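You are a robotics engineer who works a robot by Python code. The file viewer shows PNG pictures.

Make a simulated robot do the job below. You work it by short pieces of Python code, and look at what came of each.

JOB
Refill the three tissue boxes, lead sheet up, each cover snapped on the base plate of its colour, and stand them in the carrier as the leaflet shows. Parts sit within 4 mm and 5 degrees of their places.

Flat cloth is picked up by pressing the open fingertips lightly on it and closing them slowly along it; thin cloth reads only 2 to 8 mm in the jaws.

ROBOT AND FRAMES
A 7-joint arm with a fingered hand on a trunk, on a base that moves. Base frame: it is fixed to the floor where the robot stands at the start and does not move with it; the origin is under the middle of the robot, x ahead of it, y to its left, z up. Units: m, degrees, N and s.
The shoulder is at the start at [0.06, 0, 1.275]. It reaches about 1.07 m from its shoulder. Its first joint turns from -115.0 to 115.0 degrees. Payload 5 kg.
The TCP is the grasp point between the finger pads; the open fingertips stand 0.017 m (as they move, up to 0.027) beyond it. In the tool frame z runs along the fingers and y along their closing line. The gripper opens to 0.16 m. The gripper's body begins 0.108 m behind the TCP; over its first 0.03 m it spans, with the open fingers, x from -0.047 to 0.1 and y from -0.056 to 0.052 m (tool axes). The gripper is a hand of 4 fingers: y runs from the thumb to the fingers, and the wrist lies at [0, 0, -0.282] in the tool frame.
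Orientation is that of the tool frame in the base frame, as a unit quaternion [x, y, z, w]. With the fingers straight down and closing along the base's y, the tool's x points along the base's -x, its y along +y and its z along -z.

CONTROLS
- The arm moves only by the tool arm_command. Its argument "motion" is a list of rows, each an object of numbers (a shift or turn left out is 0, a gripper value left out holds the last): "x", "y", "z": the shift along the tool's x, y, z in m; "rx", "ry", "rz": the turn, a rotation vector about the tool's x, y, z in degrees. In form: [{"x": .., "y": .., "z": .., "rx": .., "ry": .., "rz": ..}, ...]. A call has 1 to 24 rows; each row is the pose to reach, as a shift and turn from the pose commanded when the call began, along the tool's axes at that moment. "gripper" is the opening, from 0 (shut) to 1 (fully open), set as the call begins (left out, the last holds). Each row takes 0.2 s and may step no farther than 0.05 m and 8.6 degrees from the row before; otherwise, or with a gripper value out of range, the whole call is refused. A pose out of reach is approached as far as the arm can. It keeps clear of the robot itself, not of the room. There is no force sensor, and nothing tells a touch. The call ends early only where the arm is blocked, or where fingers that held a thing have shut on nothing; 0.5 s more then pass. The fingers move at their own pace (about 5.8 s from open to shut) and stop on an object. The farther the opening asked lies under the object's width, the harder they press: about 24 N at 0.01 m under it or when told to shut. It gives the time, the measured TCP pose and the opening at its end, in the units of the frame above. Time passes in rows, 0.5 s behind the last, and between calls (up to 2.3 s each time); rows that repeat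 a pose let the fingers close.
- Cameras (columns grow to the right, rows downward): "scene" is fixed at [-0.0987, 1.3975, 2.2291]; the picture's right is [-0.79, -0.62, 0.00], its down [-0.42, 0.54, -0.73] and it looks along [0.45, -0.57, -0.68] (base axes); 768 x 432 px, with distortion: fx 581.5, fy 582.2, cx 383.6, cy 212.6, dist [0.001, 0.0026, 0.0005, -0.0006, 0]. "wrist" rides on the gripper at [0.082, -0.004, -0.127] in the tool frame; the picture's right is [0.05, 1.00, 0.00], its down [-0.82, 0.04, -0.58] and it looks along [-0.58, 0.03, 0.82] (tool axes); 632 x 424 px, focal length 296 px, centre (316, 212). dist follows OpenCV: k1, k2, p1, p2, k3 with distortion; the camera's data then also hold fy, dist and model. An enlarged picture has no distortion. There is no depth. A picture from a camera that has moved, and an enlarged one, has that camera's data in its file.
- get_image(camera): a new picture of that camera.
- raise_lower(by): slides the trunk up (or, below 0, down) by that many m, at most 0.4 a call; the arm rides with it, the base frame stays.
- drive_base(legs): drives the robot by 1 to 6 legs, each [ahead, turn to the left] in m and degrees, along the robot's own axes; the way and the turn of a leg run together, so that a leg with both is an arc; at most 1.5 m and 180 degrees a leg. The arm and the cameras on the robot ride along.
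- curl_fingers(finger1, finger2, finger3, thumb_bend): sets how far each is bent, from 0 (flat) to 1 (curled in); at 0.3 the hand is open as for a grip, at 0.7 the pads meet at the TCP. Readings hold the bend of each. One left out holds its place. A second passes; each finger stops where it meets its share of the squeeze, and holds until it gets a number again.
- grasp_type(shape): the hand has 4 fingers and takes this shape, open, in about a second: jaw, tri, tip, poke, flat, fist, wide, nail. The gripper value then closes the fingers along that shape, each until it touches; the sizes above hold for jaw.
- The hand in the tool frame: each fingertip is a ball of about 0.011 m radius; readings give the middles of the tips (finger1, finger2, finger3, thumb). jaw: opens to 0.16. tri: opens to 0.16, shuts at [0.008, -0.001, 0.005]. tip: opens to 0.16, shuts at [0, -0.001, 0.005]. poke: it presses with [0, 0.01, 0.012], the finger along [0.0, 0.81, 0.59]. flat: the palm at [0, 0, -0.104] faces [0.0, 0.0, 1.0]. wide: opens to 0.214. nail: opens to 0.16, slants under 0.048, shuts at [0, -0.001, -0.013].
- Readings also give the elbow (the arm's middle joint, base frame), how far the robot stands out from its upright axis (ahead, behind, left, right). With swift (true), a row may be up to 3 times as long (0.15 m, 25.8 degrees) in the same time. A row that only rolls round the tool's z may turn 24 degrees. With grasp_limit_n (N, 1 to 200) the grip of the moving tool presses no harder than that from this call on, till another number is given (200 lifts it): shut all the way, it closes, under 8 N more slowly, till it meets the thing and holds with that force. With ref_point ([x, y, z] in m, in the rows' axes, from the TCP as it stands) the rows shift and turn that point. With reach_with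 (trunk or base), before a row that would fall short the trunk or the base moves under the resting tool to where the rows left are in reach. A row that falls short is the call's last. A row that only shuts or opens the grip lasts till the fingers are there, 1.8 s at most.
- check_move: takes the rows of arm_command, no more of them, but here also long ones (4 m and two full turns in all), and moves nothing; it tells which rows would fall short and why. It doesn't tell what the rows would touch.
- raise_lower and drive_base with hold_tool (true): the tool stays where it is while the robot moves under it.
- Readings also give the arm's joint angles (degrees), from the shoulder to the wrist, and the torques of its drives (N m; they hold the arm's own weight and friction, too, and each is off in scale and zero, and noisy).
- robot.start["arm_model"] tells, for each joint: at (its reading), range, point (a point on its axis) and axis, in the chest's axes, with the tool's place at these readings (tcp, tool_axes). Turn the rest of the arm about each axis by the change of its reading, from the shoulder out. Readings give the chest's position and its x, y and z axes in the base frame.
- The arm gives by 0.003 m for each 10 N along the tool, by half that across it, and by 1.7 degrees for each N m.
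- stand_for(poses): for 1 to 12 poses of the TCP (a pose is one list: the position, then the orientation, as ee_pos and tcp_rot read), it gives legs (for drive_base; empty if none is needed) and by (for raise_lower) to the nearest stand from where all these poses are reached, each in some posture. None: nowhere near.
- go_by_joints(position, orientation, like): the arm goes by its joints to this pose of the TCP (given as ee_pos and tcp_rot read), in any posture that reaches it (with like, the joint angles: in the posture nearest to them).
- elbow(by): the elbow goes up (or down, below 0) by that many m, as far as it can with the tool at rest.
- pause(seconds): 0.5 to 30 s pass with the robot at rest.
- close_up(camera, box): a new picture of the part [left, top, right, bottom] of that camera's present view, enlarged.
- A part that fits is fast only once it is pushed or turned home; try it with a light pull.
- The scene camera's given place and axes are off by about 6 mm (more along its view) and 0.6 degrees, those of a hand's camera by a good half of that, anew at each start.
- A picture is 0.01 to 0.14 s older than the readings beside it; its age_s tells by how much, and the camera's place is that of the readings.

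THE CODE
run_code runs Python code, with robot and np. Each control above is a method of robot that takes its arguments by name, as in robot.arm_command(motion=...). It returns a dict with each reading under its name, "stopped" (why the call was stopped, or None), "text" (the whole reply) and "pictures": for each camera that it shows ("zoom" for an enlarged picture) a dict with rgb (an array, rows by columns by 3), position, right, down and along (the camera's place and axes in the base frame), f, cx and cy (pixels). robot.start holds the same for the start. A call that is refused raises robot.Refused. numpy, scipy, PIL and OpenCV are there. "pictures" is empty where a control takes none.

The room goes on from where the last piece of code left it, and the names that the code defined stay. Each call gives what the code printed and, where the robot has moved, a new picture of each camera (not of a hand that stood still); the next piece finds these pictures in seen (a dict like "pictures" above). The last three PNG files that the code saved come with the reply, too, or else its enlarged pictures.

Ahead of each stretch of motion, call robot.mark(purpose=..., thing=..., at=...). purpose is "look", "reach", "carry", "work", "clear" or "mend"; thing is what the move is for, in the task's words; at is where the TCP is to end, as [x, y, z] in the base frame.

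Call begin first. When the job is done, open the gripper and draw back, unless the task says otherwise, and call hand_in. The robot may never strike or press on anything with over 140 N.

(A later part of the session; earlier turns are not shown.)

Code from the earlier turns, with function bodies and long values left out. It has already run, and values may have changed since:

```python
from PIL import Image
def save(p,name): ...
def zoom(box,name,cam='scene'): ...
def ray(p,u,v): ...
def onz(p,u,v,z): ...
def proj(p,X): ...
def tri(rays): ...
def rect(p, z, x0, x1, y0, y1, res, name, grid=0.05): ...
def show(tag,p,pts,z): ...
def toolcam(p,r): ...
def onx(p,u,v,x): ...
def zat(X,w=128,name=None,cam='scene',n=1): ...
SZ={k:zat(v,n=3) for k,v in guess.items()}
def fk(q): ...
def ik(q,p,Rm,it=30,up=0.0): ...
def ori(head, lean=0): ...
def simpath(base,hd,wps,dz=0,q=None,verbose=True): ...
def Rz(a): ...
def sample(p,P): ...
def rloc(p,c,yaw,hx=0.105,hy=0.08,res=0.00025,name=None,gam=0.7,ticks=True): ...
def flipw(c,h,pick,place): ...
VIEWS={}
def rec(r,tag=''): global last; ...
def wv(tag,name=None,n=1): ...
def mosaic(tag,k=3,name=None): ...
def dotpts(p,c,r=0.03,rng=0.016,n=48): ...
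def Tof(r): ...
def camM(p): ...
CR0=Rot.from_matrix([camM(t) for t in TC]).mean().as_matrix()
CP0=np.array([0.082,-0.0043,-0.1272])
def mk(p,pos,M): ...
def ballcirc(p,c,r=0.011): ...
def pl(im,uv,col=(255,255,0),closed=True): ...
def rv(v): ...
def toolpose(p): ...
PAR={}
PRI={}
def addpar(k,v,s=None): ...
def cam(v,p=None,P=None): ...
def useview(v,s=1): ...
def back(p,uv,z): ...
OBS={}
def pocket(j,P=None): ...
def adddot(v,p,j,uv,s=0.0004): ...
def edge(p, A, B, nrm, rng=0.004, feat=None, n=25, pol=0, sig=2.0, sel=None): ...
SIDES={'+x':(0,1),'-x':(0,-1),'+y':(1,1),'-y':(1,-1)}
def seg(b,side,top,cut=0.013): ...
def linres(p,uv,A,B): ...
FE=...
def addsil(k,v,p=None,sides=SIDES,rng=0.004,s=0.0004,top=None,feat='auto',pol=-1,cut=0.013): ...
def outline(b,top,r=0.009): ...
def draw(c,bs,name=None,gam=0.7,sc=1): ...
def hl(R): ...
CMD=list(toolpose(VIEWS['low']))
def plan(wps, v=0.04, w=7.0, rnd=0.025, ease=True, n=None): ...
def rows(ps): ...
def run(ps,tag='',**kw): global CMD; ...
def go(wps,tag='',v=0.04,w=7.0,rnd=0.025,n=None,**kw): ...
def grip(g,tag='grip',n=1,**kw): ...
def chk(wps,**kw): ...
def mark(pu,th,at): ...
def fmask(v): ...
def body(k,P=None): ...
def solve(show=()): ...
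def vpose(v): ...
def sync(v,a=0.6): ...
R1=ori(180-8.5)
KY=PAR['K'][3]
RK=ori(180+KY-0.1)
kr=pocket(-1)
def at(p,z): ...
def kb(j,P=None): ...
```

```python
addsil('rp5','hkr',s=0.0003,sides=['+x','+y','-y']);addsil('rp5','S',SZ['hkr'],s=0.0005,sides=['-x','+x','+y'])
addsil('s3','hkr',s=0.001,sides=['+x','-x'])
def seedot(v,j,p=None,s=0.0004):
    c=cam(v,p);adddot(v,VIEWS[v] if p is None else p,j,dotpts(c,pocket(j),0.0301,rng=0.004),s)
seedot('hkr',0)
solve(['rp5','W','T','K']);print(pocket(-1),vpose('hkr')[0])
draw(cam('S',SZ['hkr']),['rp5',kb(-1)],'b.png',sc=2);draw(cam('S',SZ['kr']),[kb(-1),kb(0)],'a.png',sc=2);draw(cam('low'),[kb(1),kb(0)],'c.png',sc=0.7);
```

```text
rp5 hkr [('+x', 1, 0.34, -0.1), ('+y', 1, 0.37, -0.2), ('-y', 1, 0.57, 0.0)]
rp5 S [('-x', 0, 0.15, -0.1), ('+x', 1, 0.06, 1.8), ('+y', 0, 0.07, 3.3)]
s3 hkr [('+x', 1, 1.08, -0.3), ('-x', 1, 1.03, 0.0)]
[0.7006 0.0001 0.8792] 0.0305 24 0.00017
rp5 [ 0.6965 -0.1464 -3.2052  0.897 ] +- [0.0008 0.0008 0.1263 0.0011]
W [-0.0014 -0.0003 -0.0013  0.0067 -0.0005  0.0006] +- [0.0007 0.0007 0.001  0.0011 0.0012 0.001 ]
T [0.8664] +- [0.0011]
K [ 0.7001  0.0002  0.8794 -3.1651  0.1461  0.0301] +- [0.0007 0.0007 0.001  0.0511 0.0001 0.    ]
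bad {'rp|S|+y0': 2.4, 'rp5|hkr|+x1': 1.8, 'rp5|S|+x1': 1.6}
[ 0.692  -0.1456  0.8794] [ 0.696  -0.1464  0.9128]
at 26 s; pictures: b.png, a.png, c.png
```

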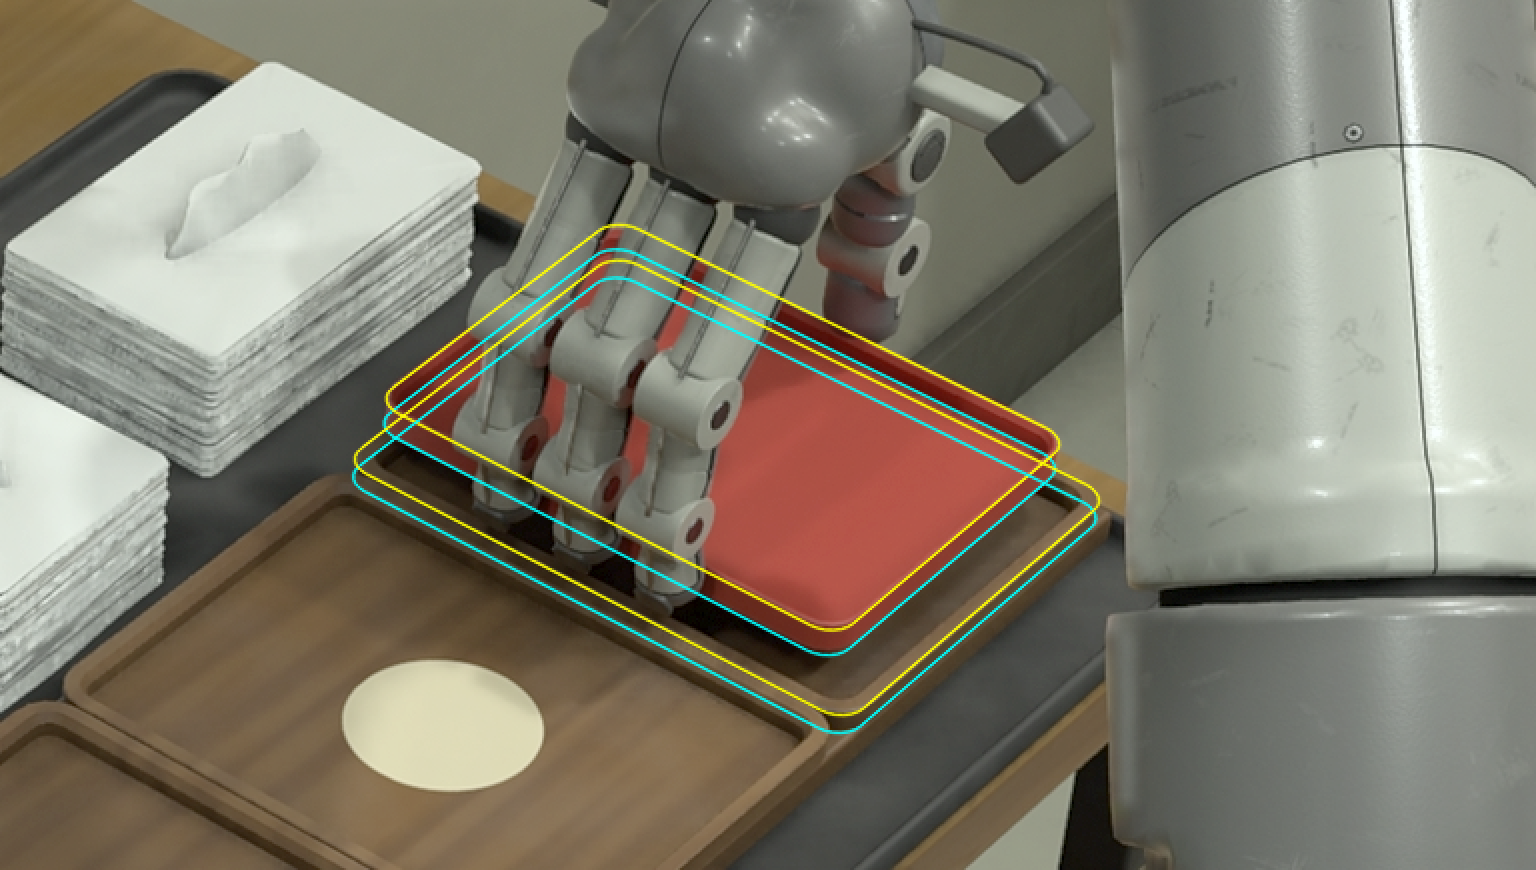

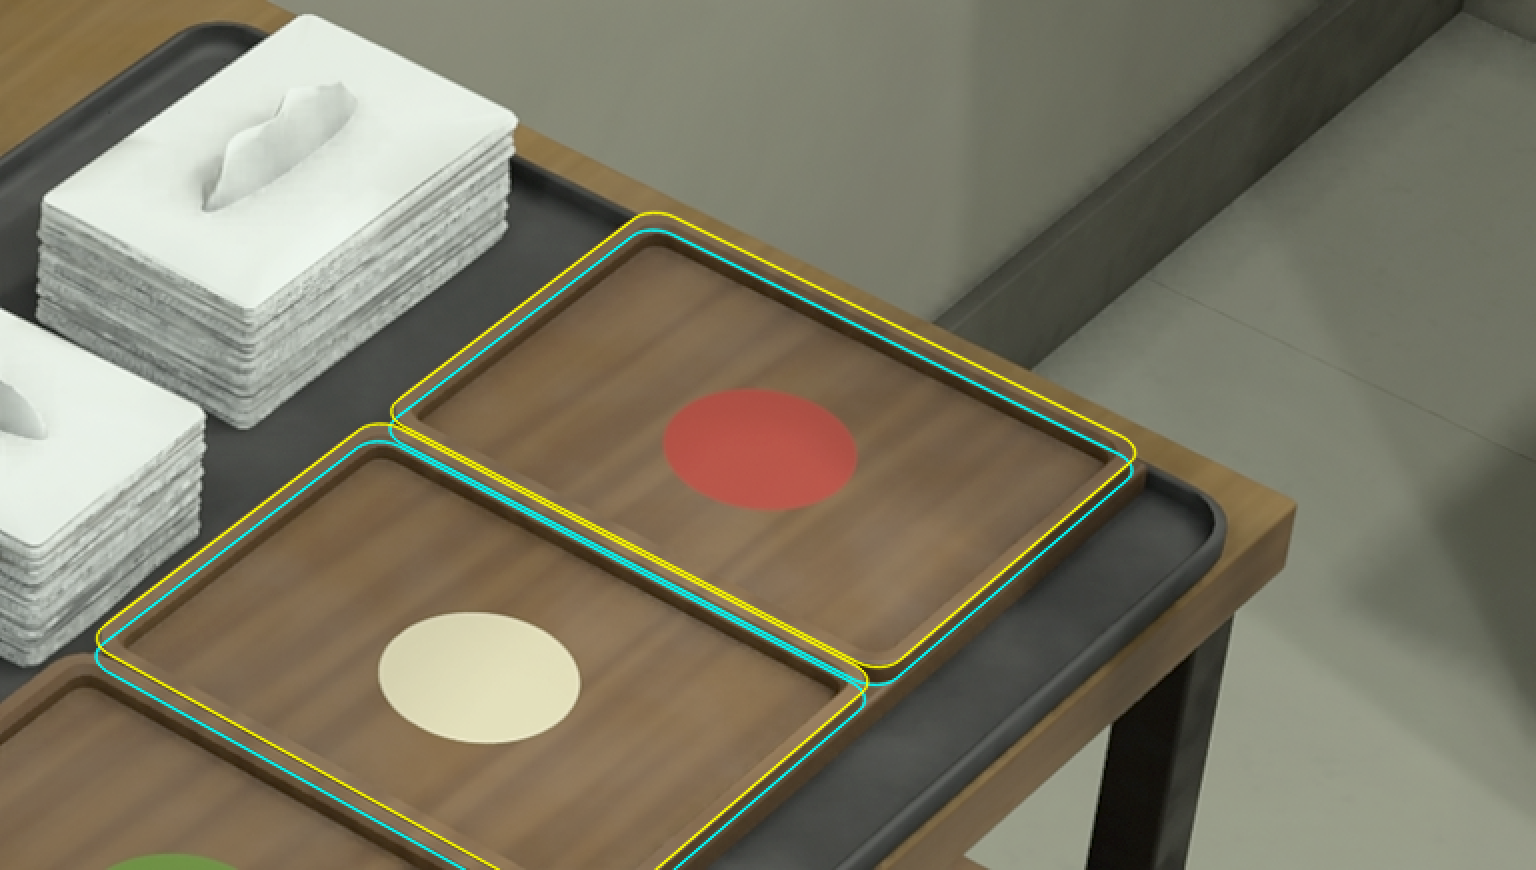

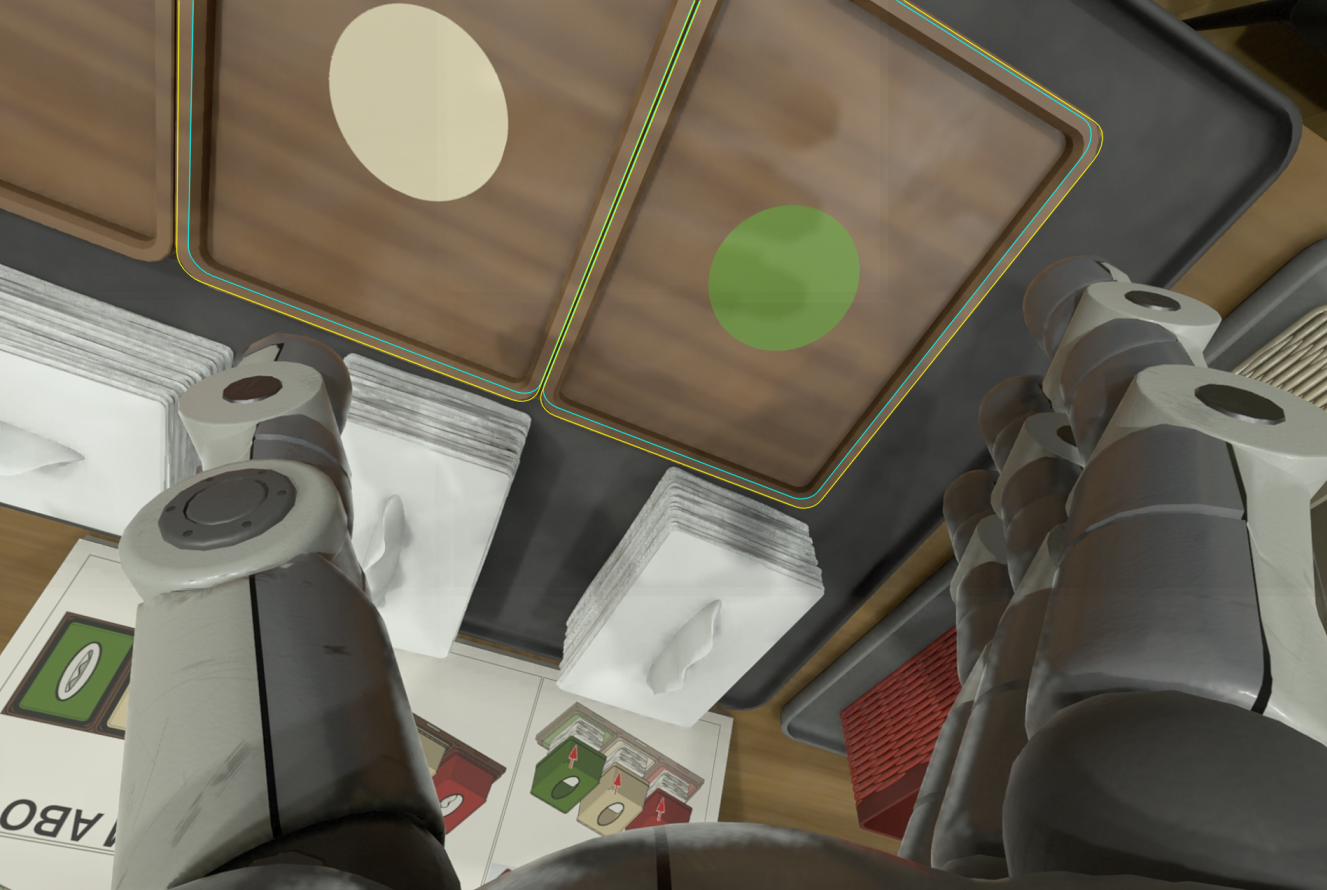

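```python
OBS.pop('rp5|S|+x1');OBS.pop('rp5|S|+y0')
CMD[0]=vpose('hkr')[0].copy();CMD[1]=rv(np.radians([0.28,0,0.1]))@CMD[1]
RK=ori(180+KY-0.05)
go([(CMD[0]+[-0.0038,0.001,-0.004],RK),(CMD[0]+[-0.0038,0.001,-0.011],RK)],'set rp',v=0.008,rnd=0.002)
mark('clear','red base plate',CMD[0]+[0,0,0.03])
grip(0.134/0.16,'open')
p=mosaic('prp');useview('prp');fmask('prp');SZ['prp']=zat(at(kr,0.88),n=2)
addpar('rp6',[kr[0],kr[1],KY,0.8792],[0.01,0.01,3,0.01])
draw(cam('prp'),['rp6',kb(-1)],'a.png',sc=0.7);draw(cam('S',SZ['prp']),['rp6'],'b.png',sc=1.5);
```

```text
set rp t 27.3 stop None pos [0.6927, -0.1444, 0.9042] rot [0.029, 1.0, 0.001, -0.003] w 0.1241 
  q [68.8, 42.1, 3.8, 92.9, -17.6, 52.8, -145.2] tq [1.93, -25.77, -0.06, -4.66, -0.21, 0.22, -0.47] base [0.2322, 0.2723, 18.9] chest [0.2322, 0.2718, 1.1754]
  rows 4 err mm/deg [ 0.5   0.99  2.42  0.12  0.34 -0.14] tips [[0.0289, 0.0712, 0.0072], [0.0002, 0.0717, 0.0068], [-0.03, 0.0716, 0.0069], [0.0005, -0.0744, 0.0051]] bend [0.39, 0.39, 0.39, 0.39]
open t 28.6 stop None pos [0.6927, -0.1445, 0.9037] rot [0.029, 1.0, 0.001, -0.003] w 0.1345 
  q [68.7, 42.1, 3.8, 92.9, -17.6, 52.7, -145.2] tq [1.53, -27.25, 0.36, -3.71, -0.28, 0.23, -0.49] base [0.2322, 0.2723, 18.9] chest [0.2322, 0.2717, 1.1754]
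  rows 1 err mm/deg [ 0.5   0.89  1.92  0.12  0.34 -0.14] tips [[0.0304, 0.0778, 0.0068], [-0.0003, 0.0767, 0.0067], [-0.0303, 0.0786, 0.0068], [-0.0002, -0.0799, 0.0037]] bend [0.37, 0.37, 0.36, 0.37]
at 29 s; pictures: scene, wrist, a.png, b.png
```

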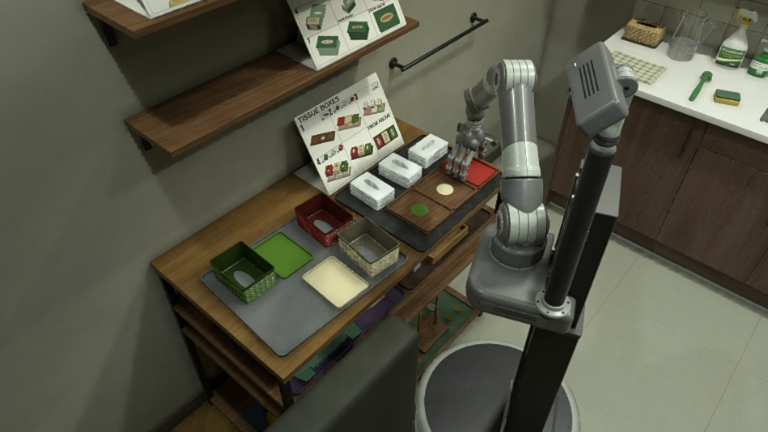

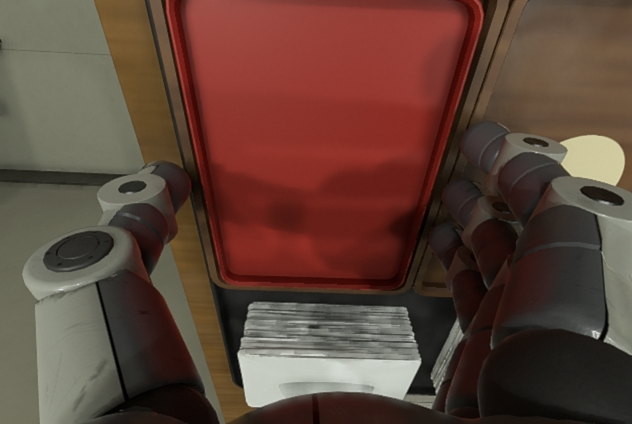

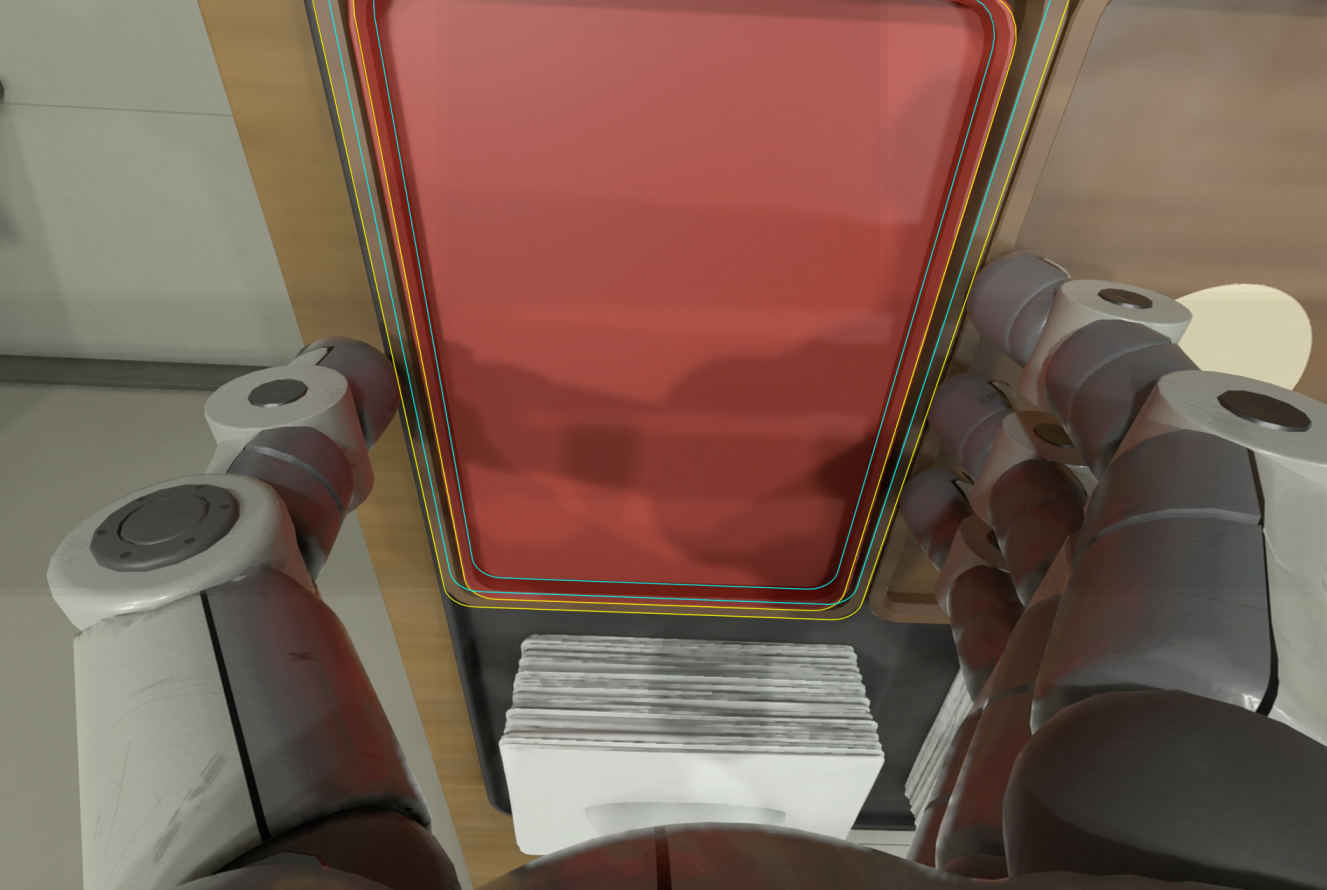

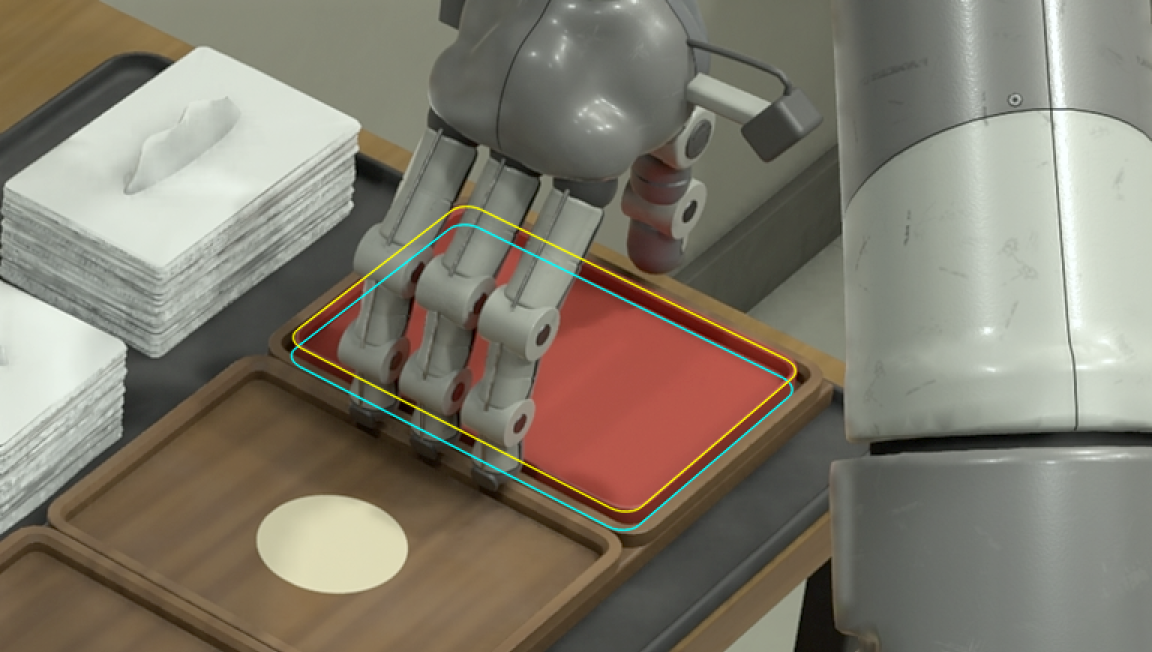

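```python
WC=lambda: mk(VIEWS['low'],CP0+PAR['W'][:3],rv(PAR['W'][3:])@CR0)
for nm,uv in [('dip.14',(386,559)),('dip.14 out',(283,580)),('dip.134',(397,561)),('out',(293,583)),('dip.124',(431,561)),('out',(328,585)),('pip.14',(250,738)),('pip out',(86,815)),('pip.124 out',(68,820))]: print(nm,onx(WC(),*uv,0.013))
R2=ori(180-6.6);cp=PAR['cp']
mark('reach','cream base plate',at(cp,0.882))
go([(at(CMD[0],0.99),RK),((0.72,0.53,0.99),R2),((0.722,0.572,0.965),R2)],'hover cp',v=0.047,gripper=0.134/0.16)
p=mosaic('hcp');useview('hcp');fmask('hcp')
addsil('cp','hcp',s=0.0003,sides=['+x','+y','-y']);addsil('gp','hcp',s=0.0004,sides=['+x','-x','-y'])
solve(['cp','gp','T'])
draw(cam('hcp'),['cp','gp','cc','rc','gc'],'a.png');
```

```text
dip.14 [ 0.013  -0.0818 -0.0197]
dip.14 out [ 0.013  -0.0922 -0.0263]
dip.134 [ 0.013  -0.0801 -0.0201]
out [ 0.013  -0.0905 -0.0269]
dip.124 [ 0.013  -0.0755 -0.0196]
out [ 0.013  -0.0857 -0.027 ]
pip.14 [ 0.013  -0.0767 -0.0573]
pip out [ 0.013  -0.0848 -0.069 ]
pip.124 out [ 0.013  -0.086  -0.0697]
hover cp t 32.9 stop None pos [0.7197, 0.5723, 0.9646] rot [0.056, 0.998, -0.001, 0.0] w 0.1356 
  q [2.8, 28.8, 21.0, 108.3, -28.2, 53.2, -52.9] tq [1.28, -21.2, 2.77, -3.75, -0.13, 0.18, -0.49] base [0.2322, 0.2723, 18.9] chest [0.2322, 0.2719, 1.1752]
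  rows 19 err mm/deg [-2.3   0.3  -0.4  -0.11  0.01  0.18] tips [[0.0298, 0.0778, 0.0072], [0.0, 0.078, 0.0072], [-0.0303, 0.0786, 0.0068], [-0.0002, -0.0799, 0.0037]] bend [0.36, 0.36, 0.36, 0.37]
cp hcp [('+x', 1, 0.18, -0.1), ('+y', 1, 0.22, -0.3), ('-y', 1, 0.23, 0.3)]
gp hcp [('+x', 1, 0.1, 1.4), ('-x', 0, 0.17, -0.1), ('-y', 1, 0.24, 1.8)]
cp [ 0.7274  0.5652 -6.6298] +- [0.0008 0.0007 0.0939]
gp [ 0.9377  0.5866 -4.5716] +- [0.0009 0.0008 0.1384]
T [0.867] +- [0.0011]
bad {'rp|S|+y0': 2.2, 'rp5|hkr|+x1': 1.6}
at 33 s; pictures: scene, wrist, a.png
```

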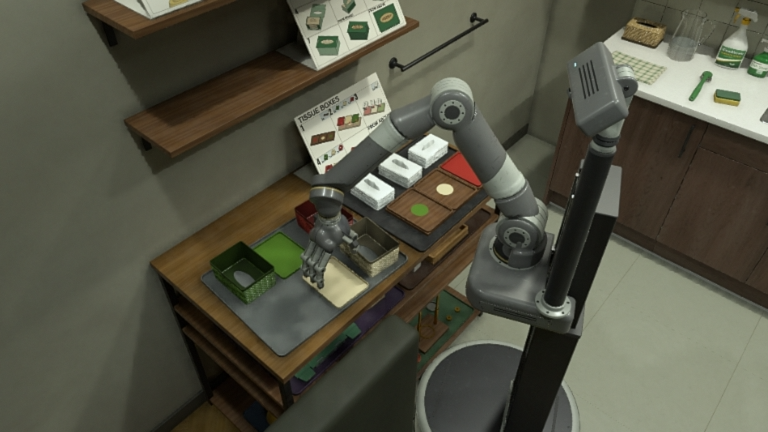

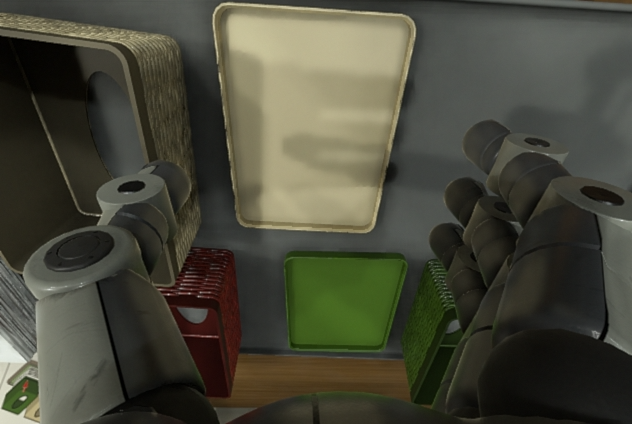

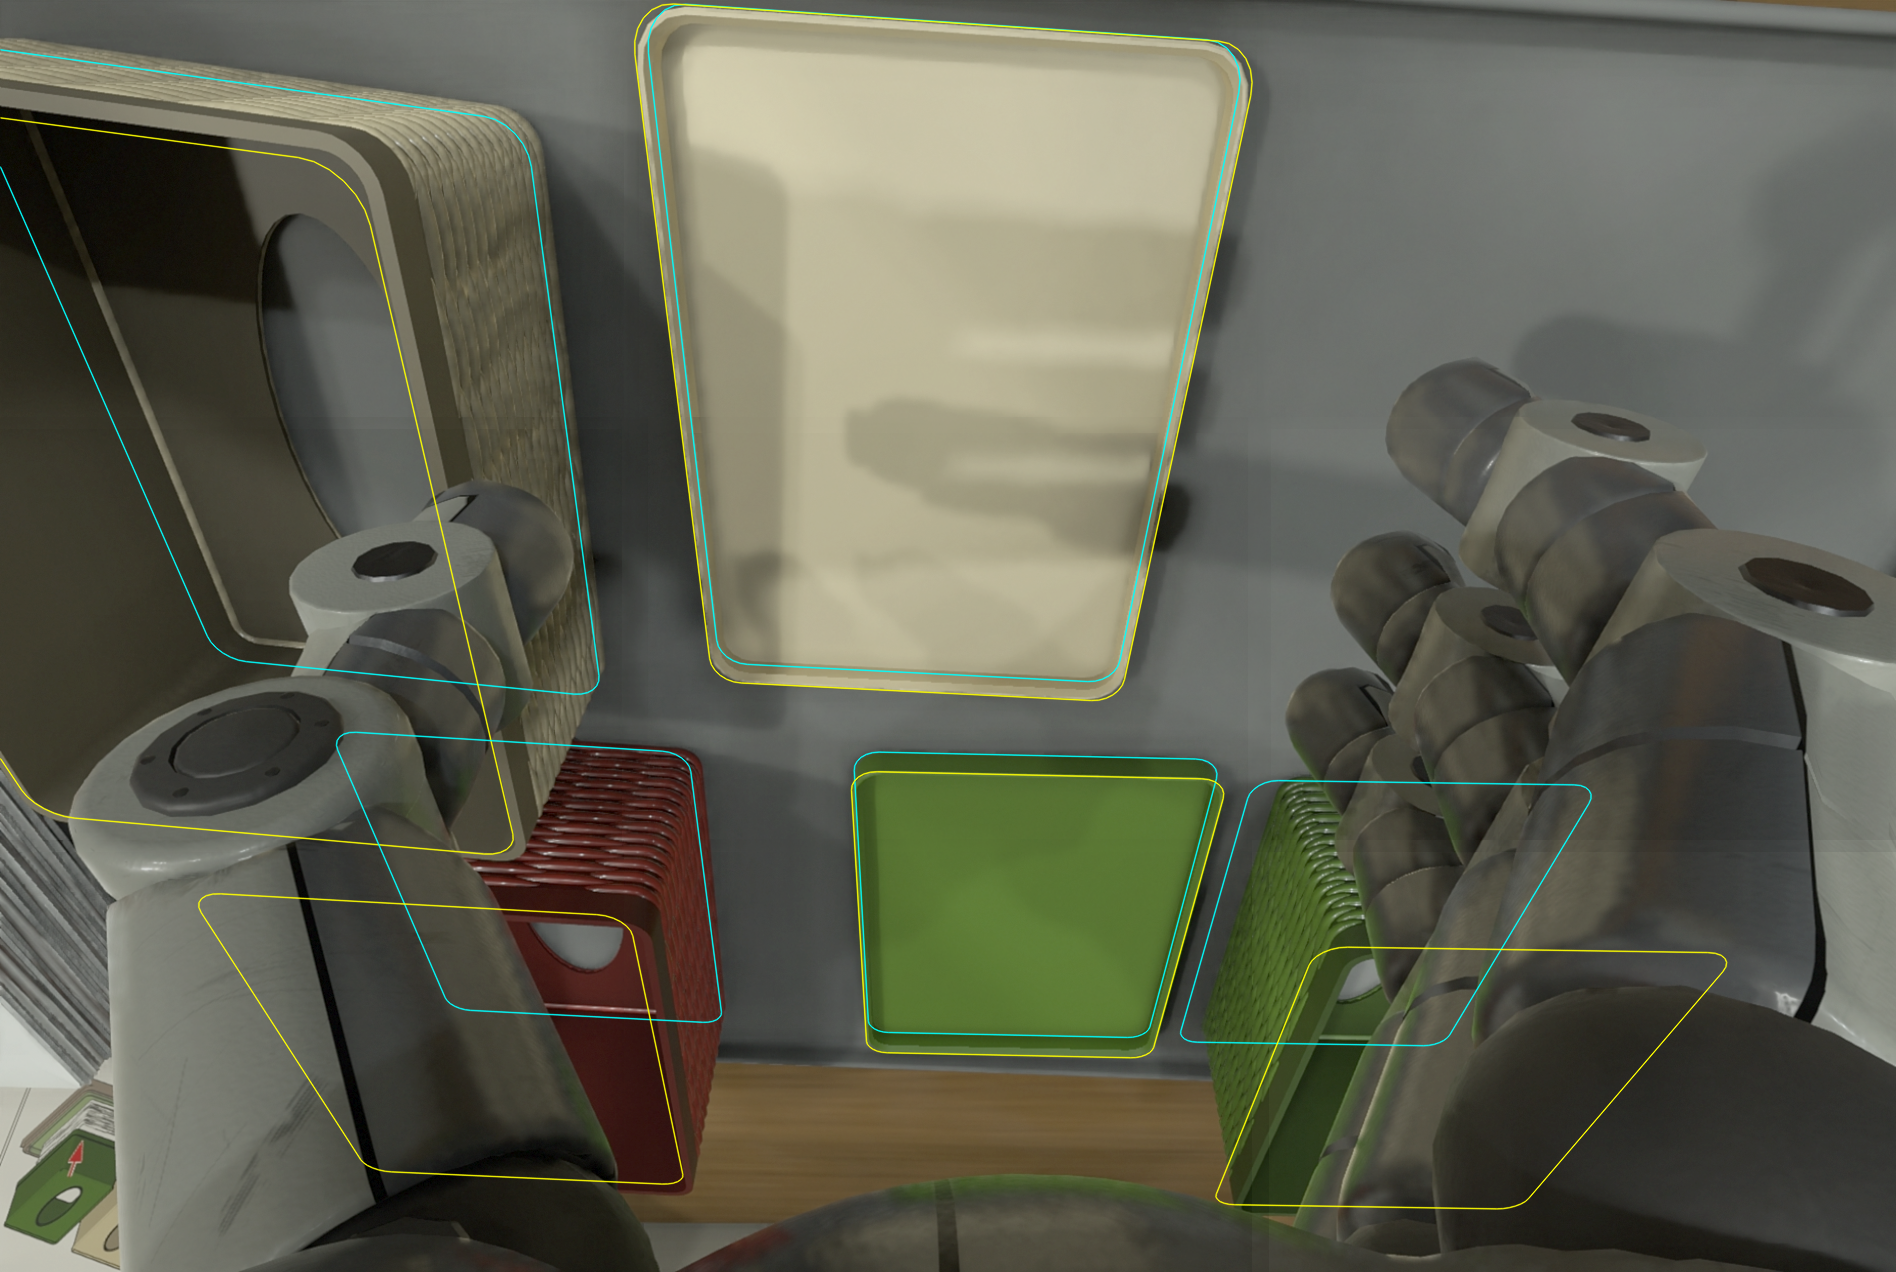

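```python
addpar('tap',[0.003],[0.003])
def body(k,P=None):
    P=PAR if P is None else P;o=P[k]
    D=(P['DS'] if k[0]=='s' else P['DP'] if k[1]=='p' else P['DC'])+P['d'+k[:2]]
    if k[1]=='c': D=np.r_[D,P['tap']]
    if len(o)==6: return o[:3],rv(o[3:])@BR[k],D
    z=P['T'][0] if len(o)==3 else o[3]
    return np.array([o[0],o[1],z]),Rz(o[2]),D
BR={}
def dims(D,top): return D[:2]-(2*D[3]*(1-top) if len(D)>3 else 0)
def seg(b,side,top,cut=0.013):
    c,R,D=b;E=dims(D,top);ax,sg=SIDES[side];n=np.zeros(3);n[ax]=sg;d=np.zeros(3);d[1-ax]=E[1-ax]/2-cut
    m=n*E[ax]/2+np.array([0,0,D[2]*top]);return c+R@(m-d),c+R@(m+d),R@n
def outline(b,top,r=0.009):
    c,R,D=b;E=dims(D,top);a=np.linspace(0,np.pi/2,7);pts=[]
    for i,(sx,sy) in enumerate([(1,1),(-1,1),(-1,-1),(1,-1)]):
        pts.append(np.c_[sx*(E[0]/2-r)+r*np.cos(a+i*np.pi/2),sy*(E[1]/2-r)+r*np.sin(a+i*np.pi/2),0*a+D[2]*top])
    return c+np.vstack(pts)@R.T
def addline(k,v,sd,tp,uv,p=None,s=0.001):
    useview(v);uv=np.array(uv,float)
    OBS['%s|%s|%s%d'%(k,v,sd,tp)]=lambda P:linres(cam(v,p,P),uv,*seg(body(k,P),sd,tp)[:2])/s
for k in('rc','cc','gc'):
    PRI[k]=(PRI[k][0],np.array([0.03,0.03,3]))
    addsil(k,'S',SZ[k],s=0.0007,sides=['+x','-y'],top=1,feat=None,rng=0.002)
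    addsil(k,'S',SZ[k],s=0.0007,sides=['-x','+y'],top=1,feat=FE['l'],rng=0.003)
PRI['DC']=(PRI['DC'][0],np.array([0.003,0.003,0.01]))
addline('cc','hcp','-x',1,[(0,78),(320,127)]);addline('cc','hcp','+y',1,[(392,225),(525,840)]);addline('cc','hcp','-x',0,[(20,38),(490,102)]);addline('cc','hcp','+y',0,[(545,160),(605,660)])
addline('rc','hcp','-x',1,[(505,914),(620,917)]);addline('rc','hcp','+y',1,[(652,950),(693,1180)]);addline('rc','hcp','+x',1,[(620,1190),(680,1193)]);addline('rc','hcp','-x',0,[(580,742),(680,747)]);addline('rc','hcp','+y',0,[(703,770),(723,1010)])
addline('gc','hrp','-x',1,[(760,933),(1130,930)]);addline('gc','hrp','+y',1,[(1155,955),(1113,1180)]);addline('gc','hrp','-y',1,[(731,955),(787,1190)]);addline('gc','hrp','-x',0,[(800,761),(1090,758)])
addline('gc','hcp','-y',0,[(1280,795),(1204,1030)]);addline('gc','hcp','-y',1,[(1326,975),(1231,1205)])
addline('gc','slip','-x',1,[(720,1079),(1170,1077)]);addline('gc','slip','-x',0,[(770,834),(1120,832)])
solve(['cc','rc','gc','DC','dcc','drc','dgc','tap','T'])
draw(cam('hcp'),['cc','rc','gc'],'a.png',sc=0.8);draw(cam('hrp'),['cc','rc','gc'],'b.png',sc=0.7)
Image.fromarray(np.hstack([draw(cam('S',SZ[k]),[k])[:,130:640] for k in ('rc','cc','gc')])).save('c.png')
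def rel(a,b,top=1):
    c,R,D=body(a);return (outline(body(b),top)-c)@R
print('cc in cp',rel('cp','cc')[[6,7]]);print('gc in gp',rel('gp','gc')[[20,21]]);print('rc in gp',rel('gp','rc')[[6,7]]);print('rc in cc',rel('cc','rc')[[13,14]])
```

```text
rc S [('+x', 1, 0.33, 0.2), ('-y', 1, 0.11, -1.6)]
rc S [('-x', 1, 0.21, 0.9), ('+y', 1, 0.14, 1.6)]
cc S [('+x', 1, 0.5, 0.1), ('-y', 1, 0.8, -1.6)]
cc S [('-x', 1, 0.26, 1.7), ('+y', 1, 0.33, 2.6)]
gc S [('+x', 1, 0.37, 1.5), ('-y', 1, 0.11, -1.8)]
gc S [('-x', 1, 0.14, -0.4), ('+y', 1, 0.1, 2.9)]
cc [  0.7201   0.4122 -10.6927] +- [0.001  0.0011 0.2332]
rc [ 0.9135  0.4075 -8.0234] +- [0.0011 0.001  0.242 ]
gc [ 0.9509  0.7291 -4.2594] +- [0.001  0.0008 0.2026]
DC [0.1672 0.1221 0.0739] +- [0.001  0.0009 0.0013]
dcc [0.0003 0.0002 0.001 ] +- [0.001  0.001  0.0013]
drc [-0.0002  0.     -0.    ] +- [0.001  0.001  0.0013]
dgc [ 0.0001 -0.0001 -0.0007] +- [0.001  0.001  0.0013]
tap [0.004] +- [0.0005]
T [0.867] +- [0.0011]
bad {'rp|S|+y0': 2.3, 'rp5|hkr|+x1': 1.6, 'gc|hcp|-y0': 1.6, 'gc|hcp|-y1': 1.6}
cc in cp [[ 0.0892 -0.0968  0.0749]
 [-0.0598 -0.0863  0.0749]]
gc in gp [[-0.0727  0.082   0.0731]
 [ 0.0766  0.0828  0.0731]]
rc in gp [[ 0.0681 -0.1237  0.0738]
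 [-0.0807 -0.1148  0.0738]]
rc in cc [[ 0.105   0.0793  0.0738]
 [ 0.1099 -0.0247  0.0738]]
at 33 s; pictures: a.png, b.png, c.png
```

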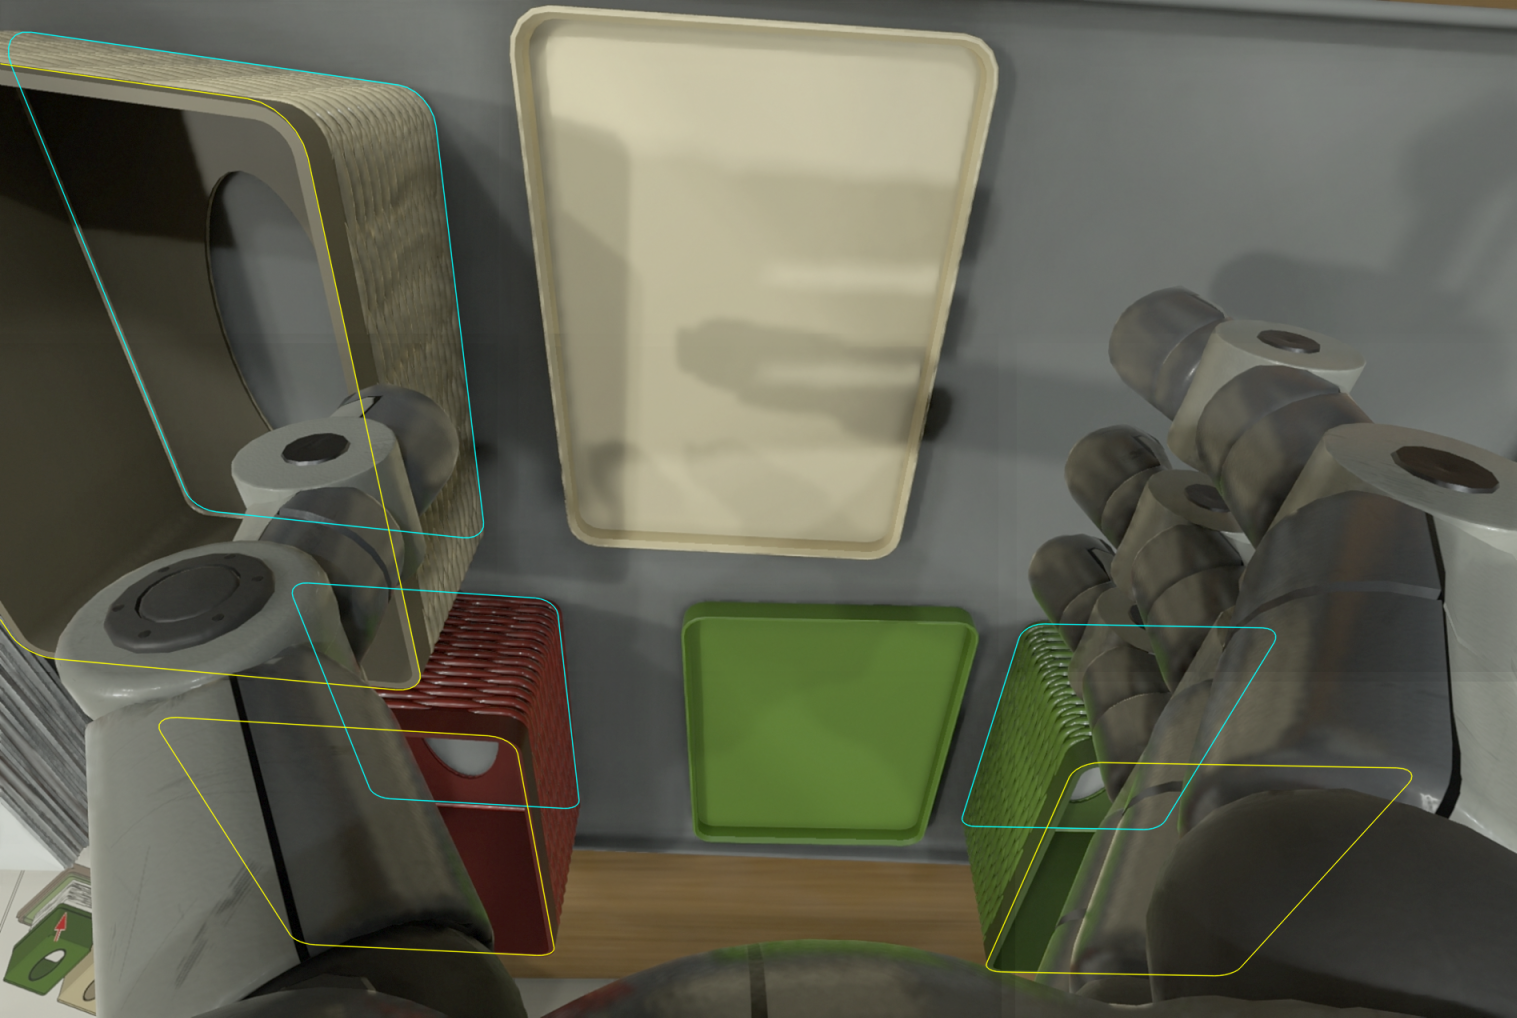

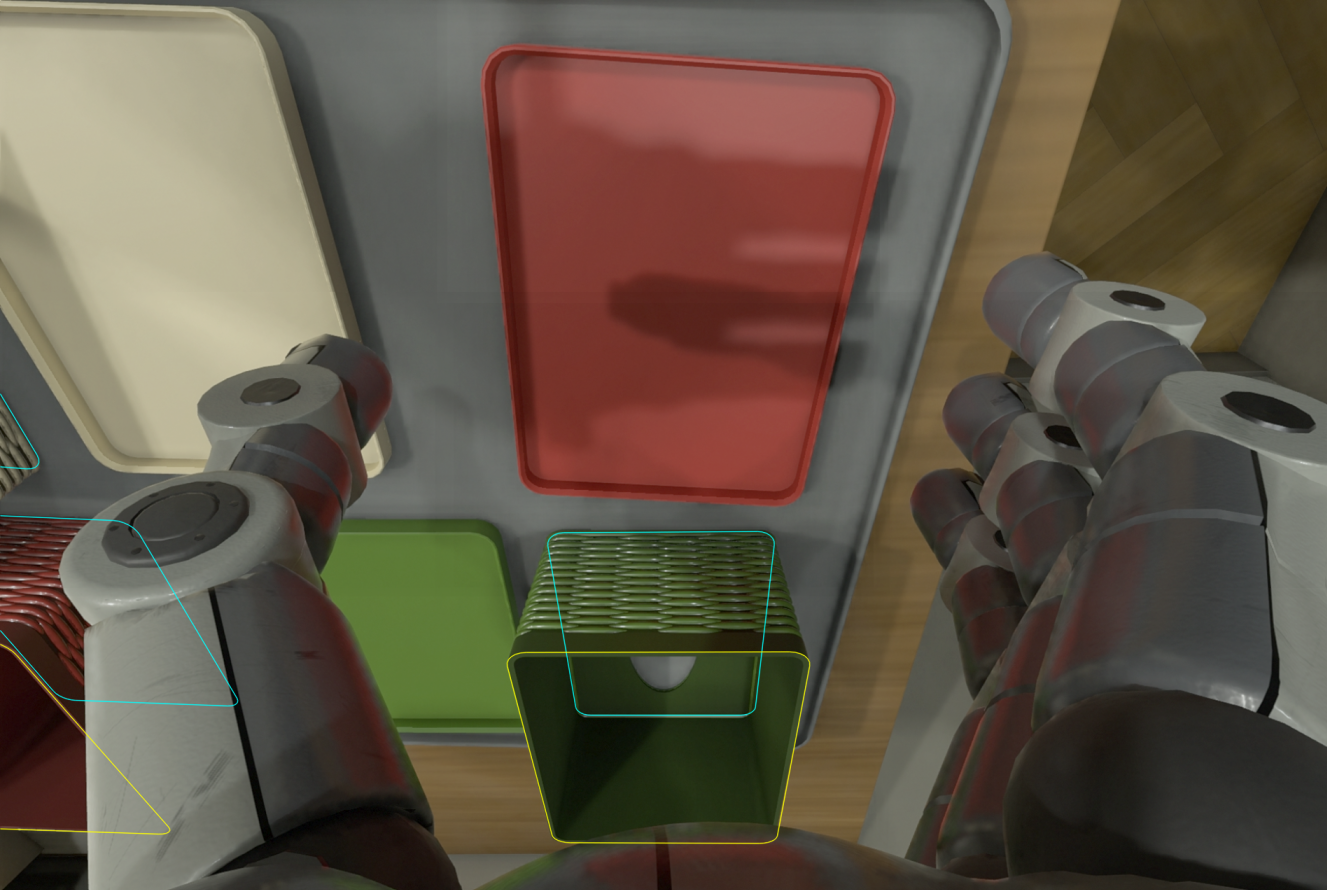

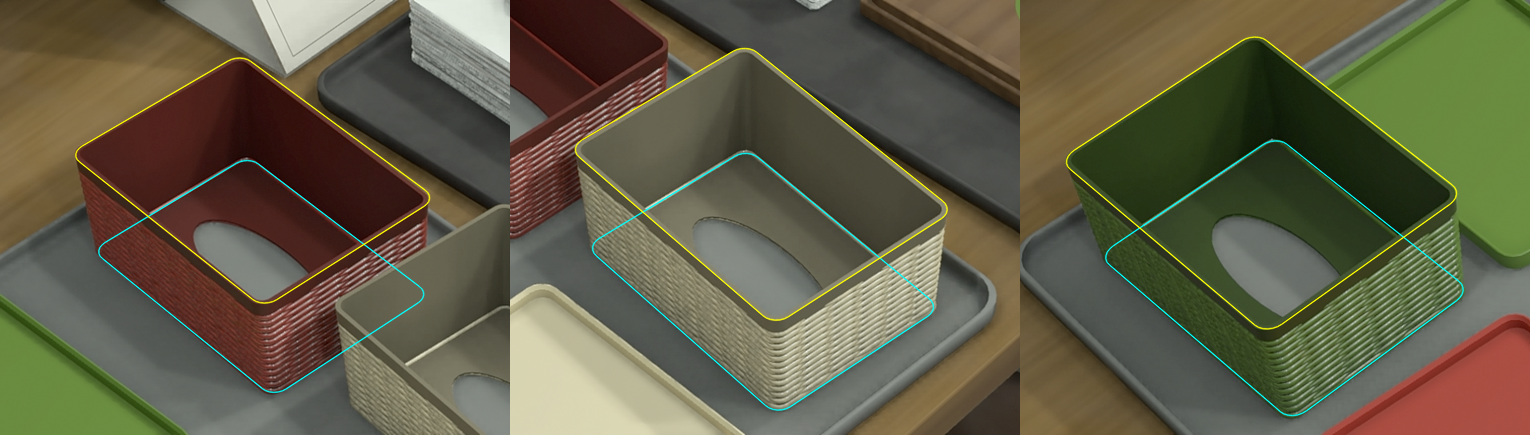

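```python
def syncp(v,a=0.8):
    t,R=vpose(v);print('syncp',((t-CMD[0])*1000).round(1));CMD[0]=CMD[0]+a*(t-CMD[0])
syncp('hcp')
c,Rb,_=body('cp');L=lambda x,y,z:at(c+Rb@[x,y,0],z)
go([(L(0.003,0.008,0.93),R2),(L(0.003,0.005,0.895),R2),(L(0.003,0.005,0.881),R2)],'down cp',v=0.018,rnd=0.005,gripper=0.141/0.16)
p=mosaic('dcp');useview('dcp');fmask('dcp')
addsil('cp','dcp',s=0.0003,sides=['+x','+y','-y']);addsil('gp','dcp',s=0.0004,sides=['-x','-y'])
solve(['T']);print(vpose('dcp')[0],vpose('d3')[0])
draw(cam('dcp'),['cp','cc'],'a.png',sc=0.6);
```

```text
syncp [-1.7  0.7  0.7]
down cp t 34.5 stop None pos [0.7319, 0.5697, 0.8813] rot [0.056, 0.998, 0.0, 0.0] w 0.1417 
  q [0.9, 38.1, 17.8, 108.0, -29.6, 42.7, -47.6] tq [1.96, -23.25, 2.98, -2.57, -0.13, 0.21, -0.46] base [0.2322, 0.2723, 18.9] chest [0.2322, 0.272, 1.1752]
  rows 7 err mm/deg [0.86 0.12 0.3  0.   0.   0.18] tips [[0.0305, 0.0815, 0.0069], [-0.0001, 0.081, 0.0075], [-0.0301, 0.0819, 0.0073], [0.0, -0.0827, 0.0035]] bend [0.35, 0.35, 0.35, 0.35]
cp dcp [('+x', 1, 0.2, 1.0), ('+y', 1, 0.26, -0.8), ('-y', 1, 0.27, 0.3)]
gp dcp [('-x', 0, 0.18, -0.5), ('-y', 1, 0.31, 1.0)]
T [0.8669] +- [0.0011]
bad {'rp|S|+y0': 2.4, 'rp5|hkr|+x1': 1.6, 'gc|hcp|-y0': 1.6, 'gc|hcp|-y1': 1.6}
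[0.7312 0.57   0.8816] [0.7569 0.7474 0.8818]
at 35 s; pictures: scene, wrist, a.png
```

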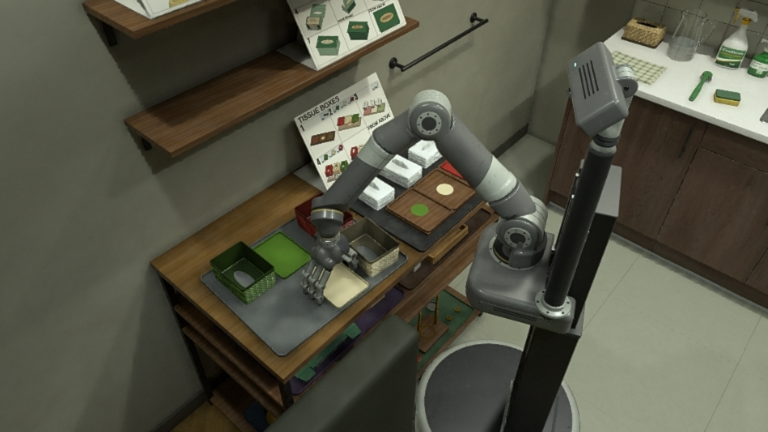

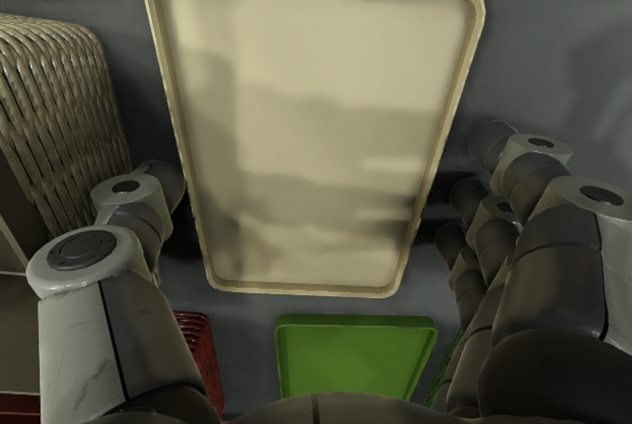

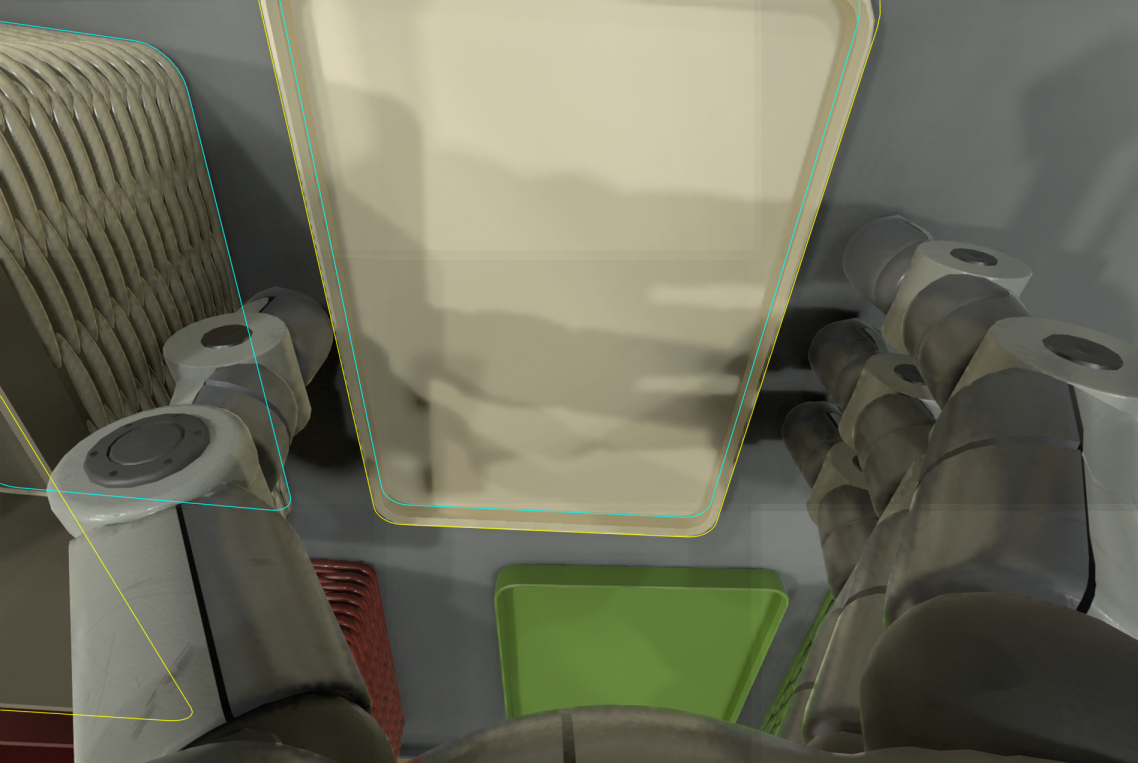

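```python
r=grip(0.11/0.16,grasp_limit_n=12)
assert r['gripper_width']>0.123
kc=pocket(0)
mark('carry','cream base plate',at(kc,0.903))
go([(CMD[0]+[0,0.002,0.025],R2)],'lift cp',v=0.01)
p=mosaic('lcp');useview('lcp');fmask('lcp')
t,R=vpose('lcp');addpar('cp2',[t[0]-0.003,t[1],-6.6,t[2]-0.015],[0.01,0.01,3,0.01])
SZ['lcp']=zat((0.73,0.57,0.89),n=2)
for i in range(2):
    addsil('cp2','lcp',s=0.0003,sides=['+x','+y','-y']);addsil('cp2','S',SZ['lcp'],s=0.0005,sides=['-x']);addsil('gp','lcp',s=0.0004,sides=['-x','-y'])
    solve(['cp2'])
print(vpose('lcp')[0]);draw(cam('lcp'),['cp2'],'a.png',sc=0.6);
```

```text
grip t 35.7 stop None pos [0.7319, 0.57, 0.8818] rot [0.056, 0.998, 0.002, 0.0] w 0.126 
  q [1.1, 38.0, 18.0, 108.1, -29.4, 42.5, -47.7] tq [1.78, -21.37, 2.43, -1.92, -0.39, 0.18, -0.51] base [0.2322, 0.2723, 18.9] chest [0.232, 0.2719, 1.1752]
  rows 1 err mm/deg [ 0.86  0.42  0.8   0.23 -0.01  0.18] tips [[0.0295, 0.0719, 0.0075], [0.0001, 0.0721, 0.007], [-0.0302, 0.0723, 0.0071], [0.0007, -0.0753, 0.0059]] bend [0.39, 0.39, 0.39, 0.39]
lift cp t 37.2 stop None pos [0.7299, 0.5719, 0.9063] rot [0.056, 0.998, 0.0, 0.001] w 0.1248 
  q [1.5, 35.4, 18.8, 107.9, -29.2, 45.9, -49.3] tq [1.61, -22.78, 2.44, -3.85, -0.07, 0.31, -0.41] base [0.2322, 0.2723, 18.9] chest [0.2322, 0.272, 1.1752]
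  rows 5 err mm/deg [-1.14  0.32  0.3  -0.01 -0.11  0.18] tips [[0.0295, 0.0719, 0.0075], [0.0001, 0.0721, 0.007], [-0.0297, 0.071, 0.0071], [0.0007, -0.0753, 0.0059]] bend [0.39, 0.39, 0.4, 0.39]
cp2 lcp [('+x', 1, 0.11, 0.2), ('+y', 1, 0.29, -0.7), ('-y', 1, 0.34, 0.2)]
cp2 S [('-x', 0, 0.14, -0.2)]
gp lcp [('-x', 0, 0.02, 2.1), ('-y', 1, 0.27, 0.7)]
cp2 [ 0.7281  0.5711 -6.6434  0.8917] +- [0.0009 0.0008 0.1365 0.0012]
bad {'rp|S|+y0': 2.5, 'rp5|hkr|+x1': 1.6, 'gc|hcp|-y0': 1.6, 'gc|hcp|-y1': 1.6, 'gp|lcp|-x0': 2.6}
cp2 lcp [('+x', 1, 0.11, 0.2), ('+y', 1, 0.28, -0.1), ('-y', 1, 0.34, 0.0)]
cp2 S [('-x', 0, 0.14, 0.4)]
gp lcp [('-x', 0, 0.02, 0.5), ('-y', 1, 0.27, 0.1)]
cp2 [ 0.728   0.571  -6.6374  0.8917] +- [0.0009 0.0008 0.1366 0.0012]
bad {'rp|S|+y0': 2.5, 'rp5|hkr|+x1': 1.6, 'gc|hcp|-y0': 1.6, 'gc|hcp|-y1': 1.6, 'gp|lcp|-x0': 2.3}
[0.7309 0.5714 0.907 ]
at 37 s; pictures: scene, wrist, a.png
```

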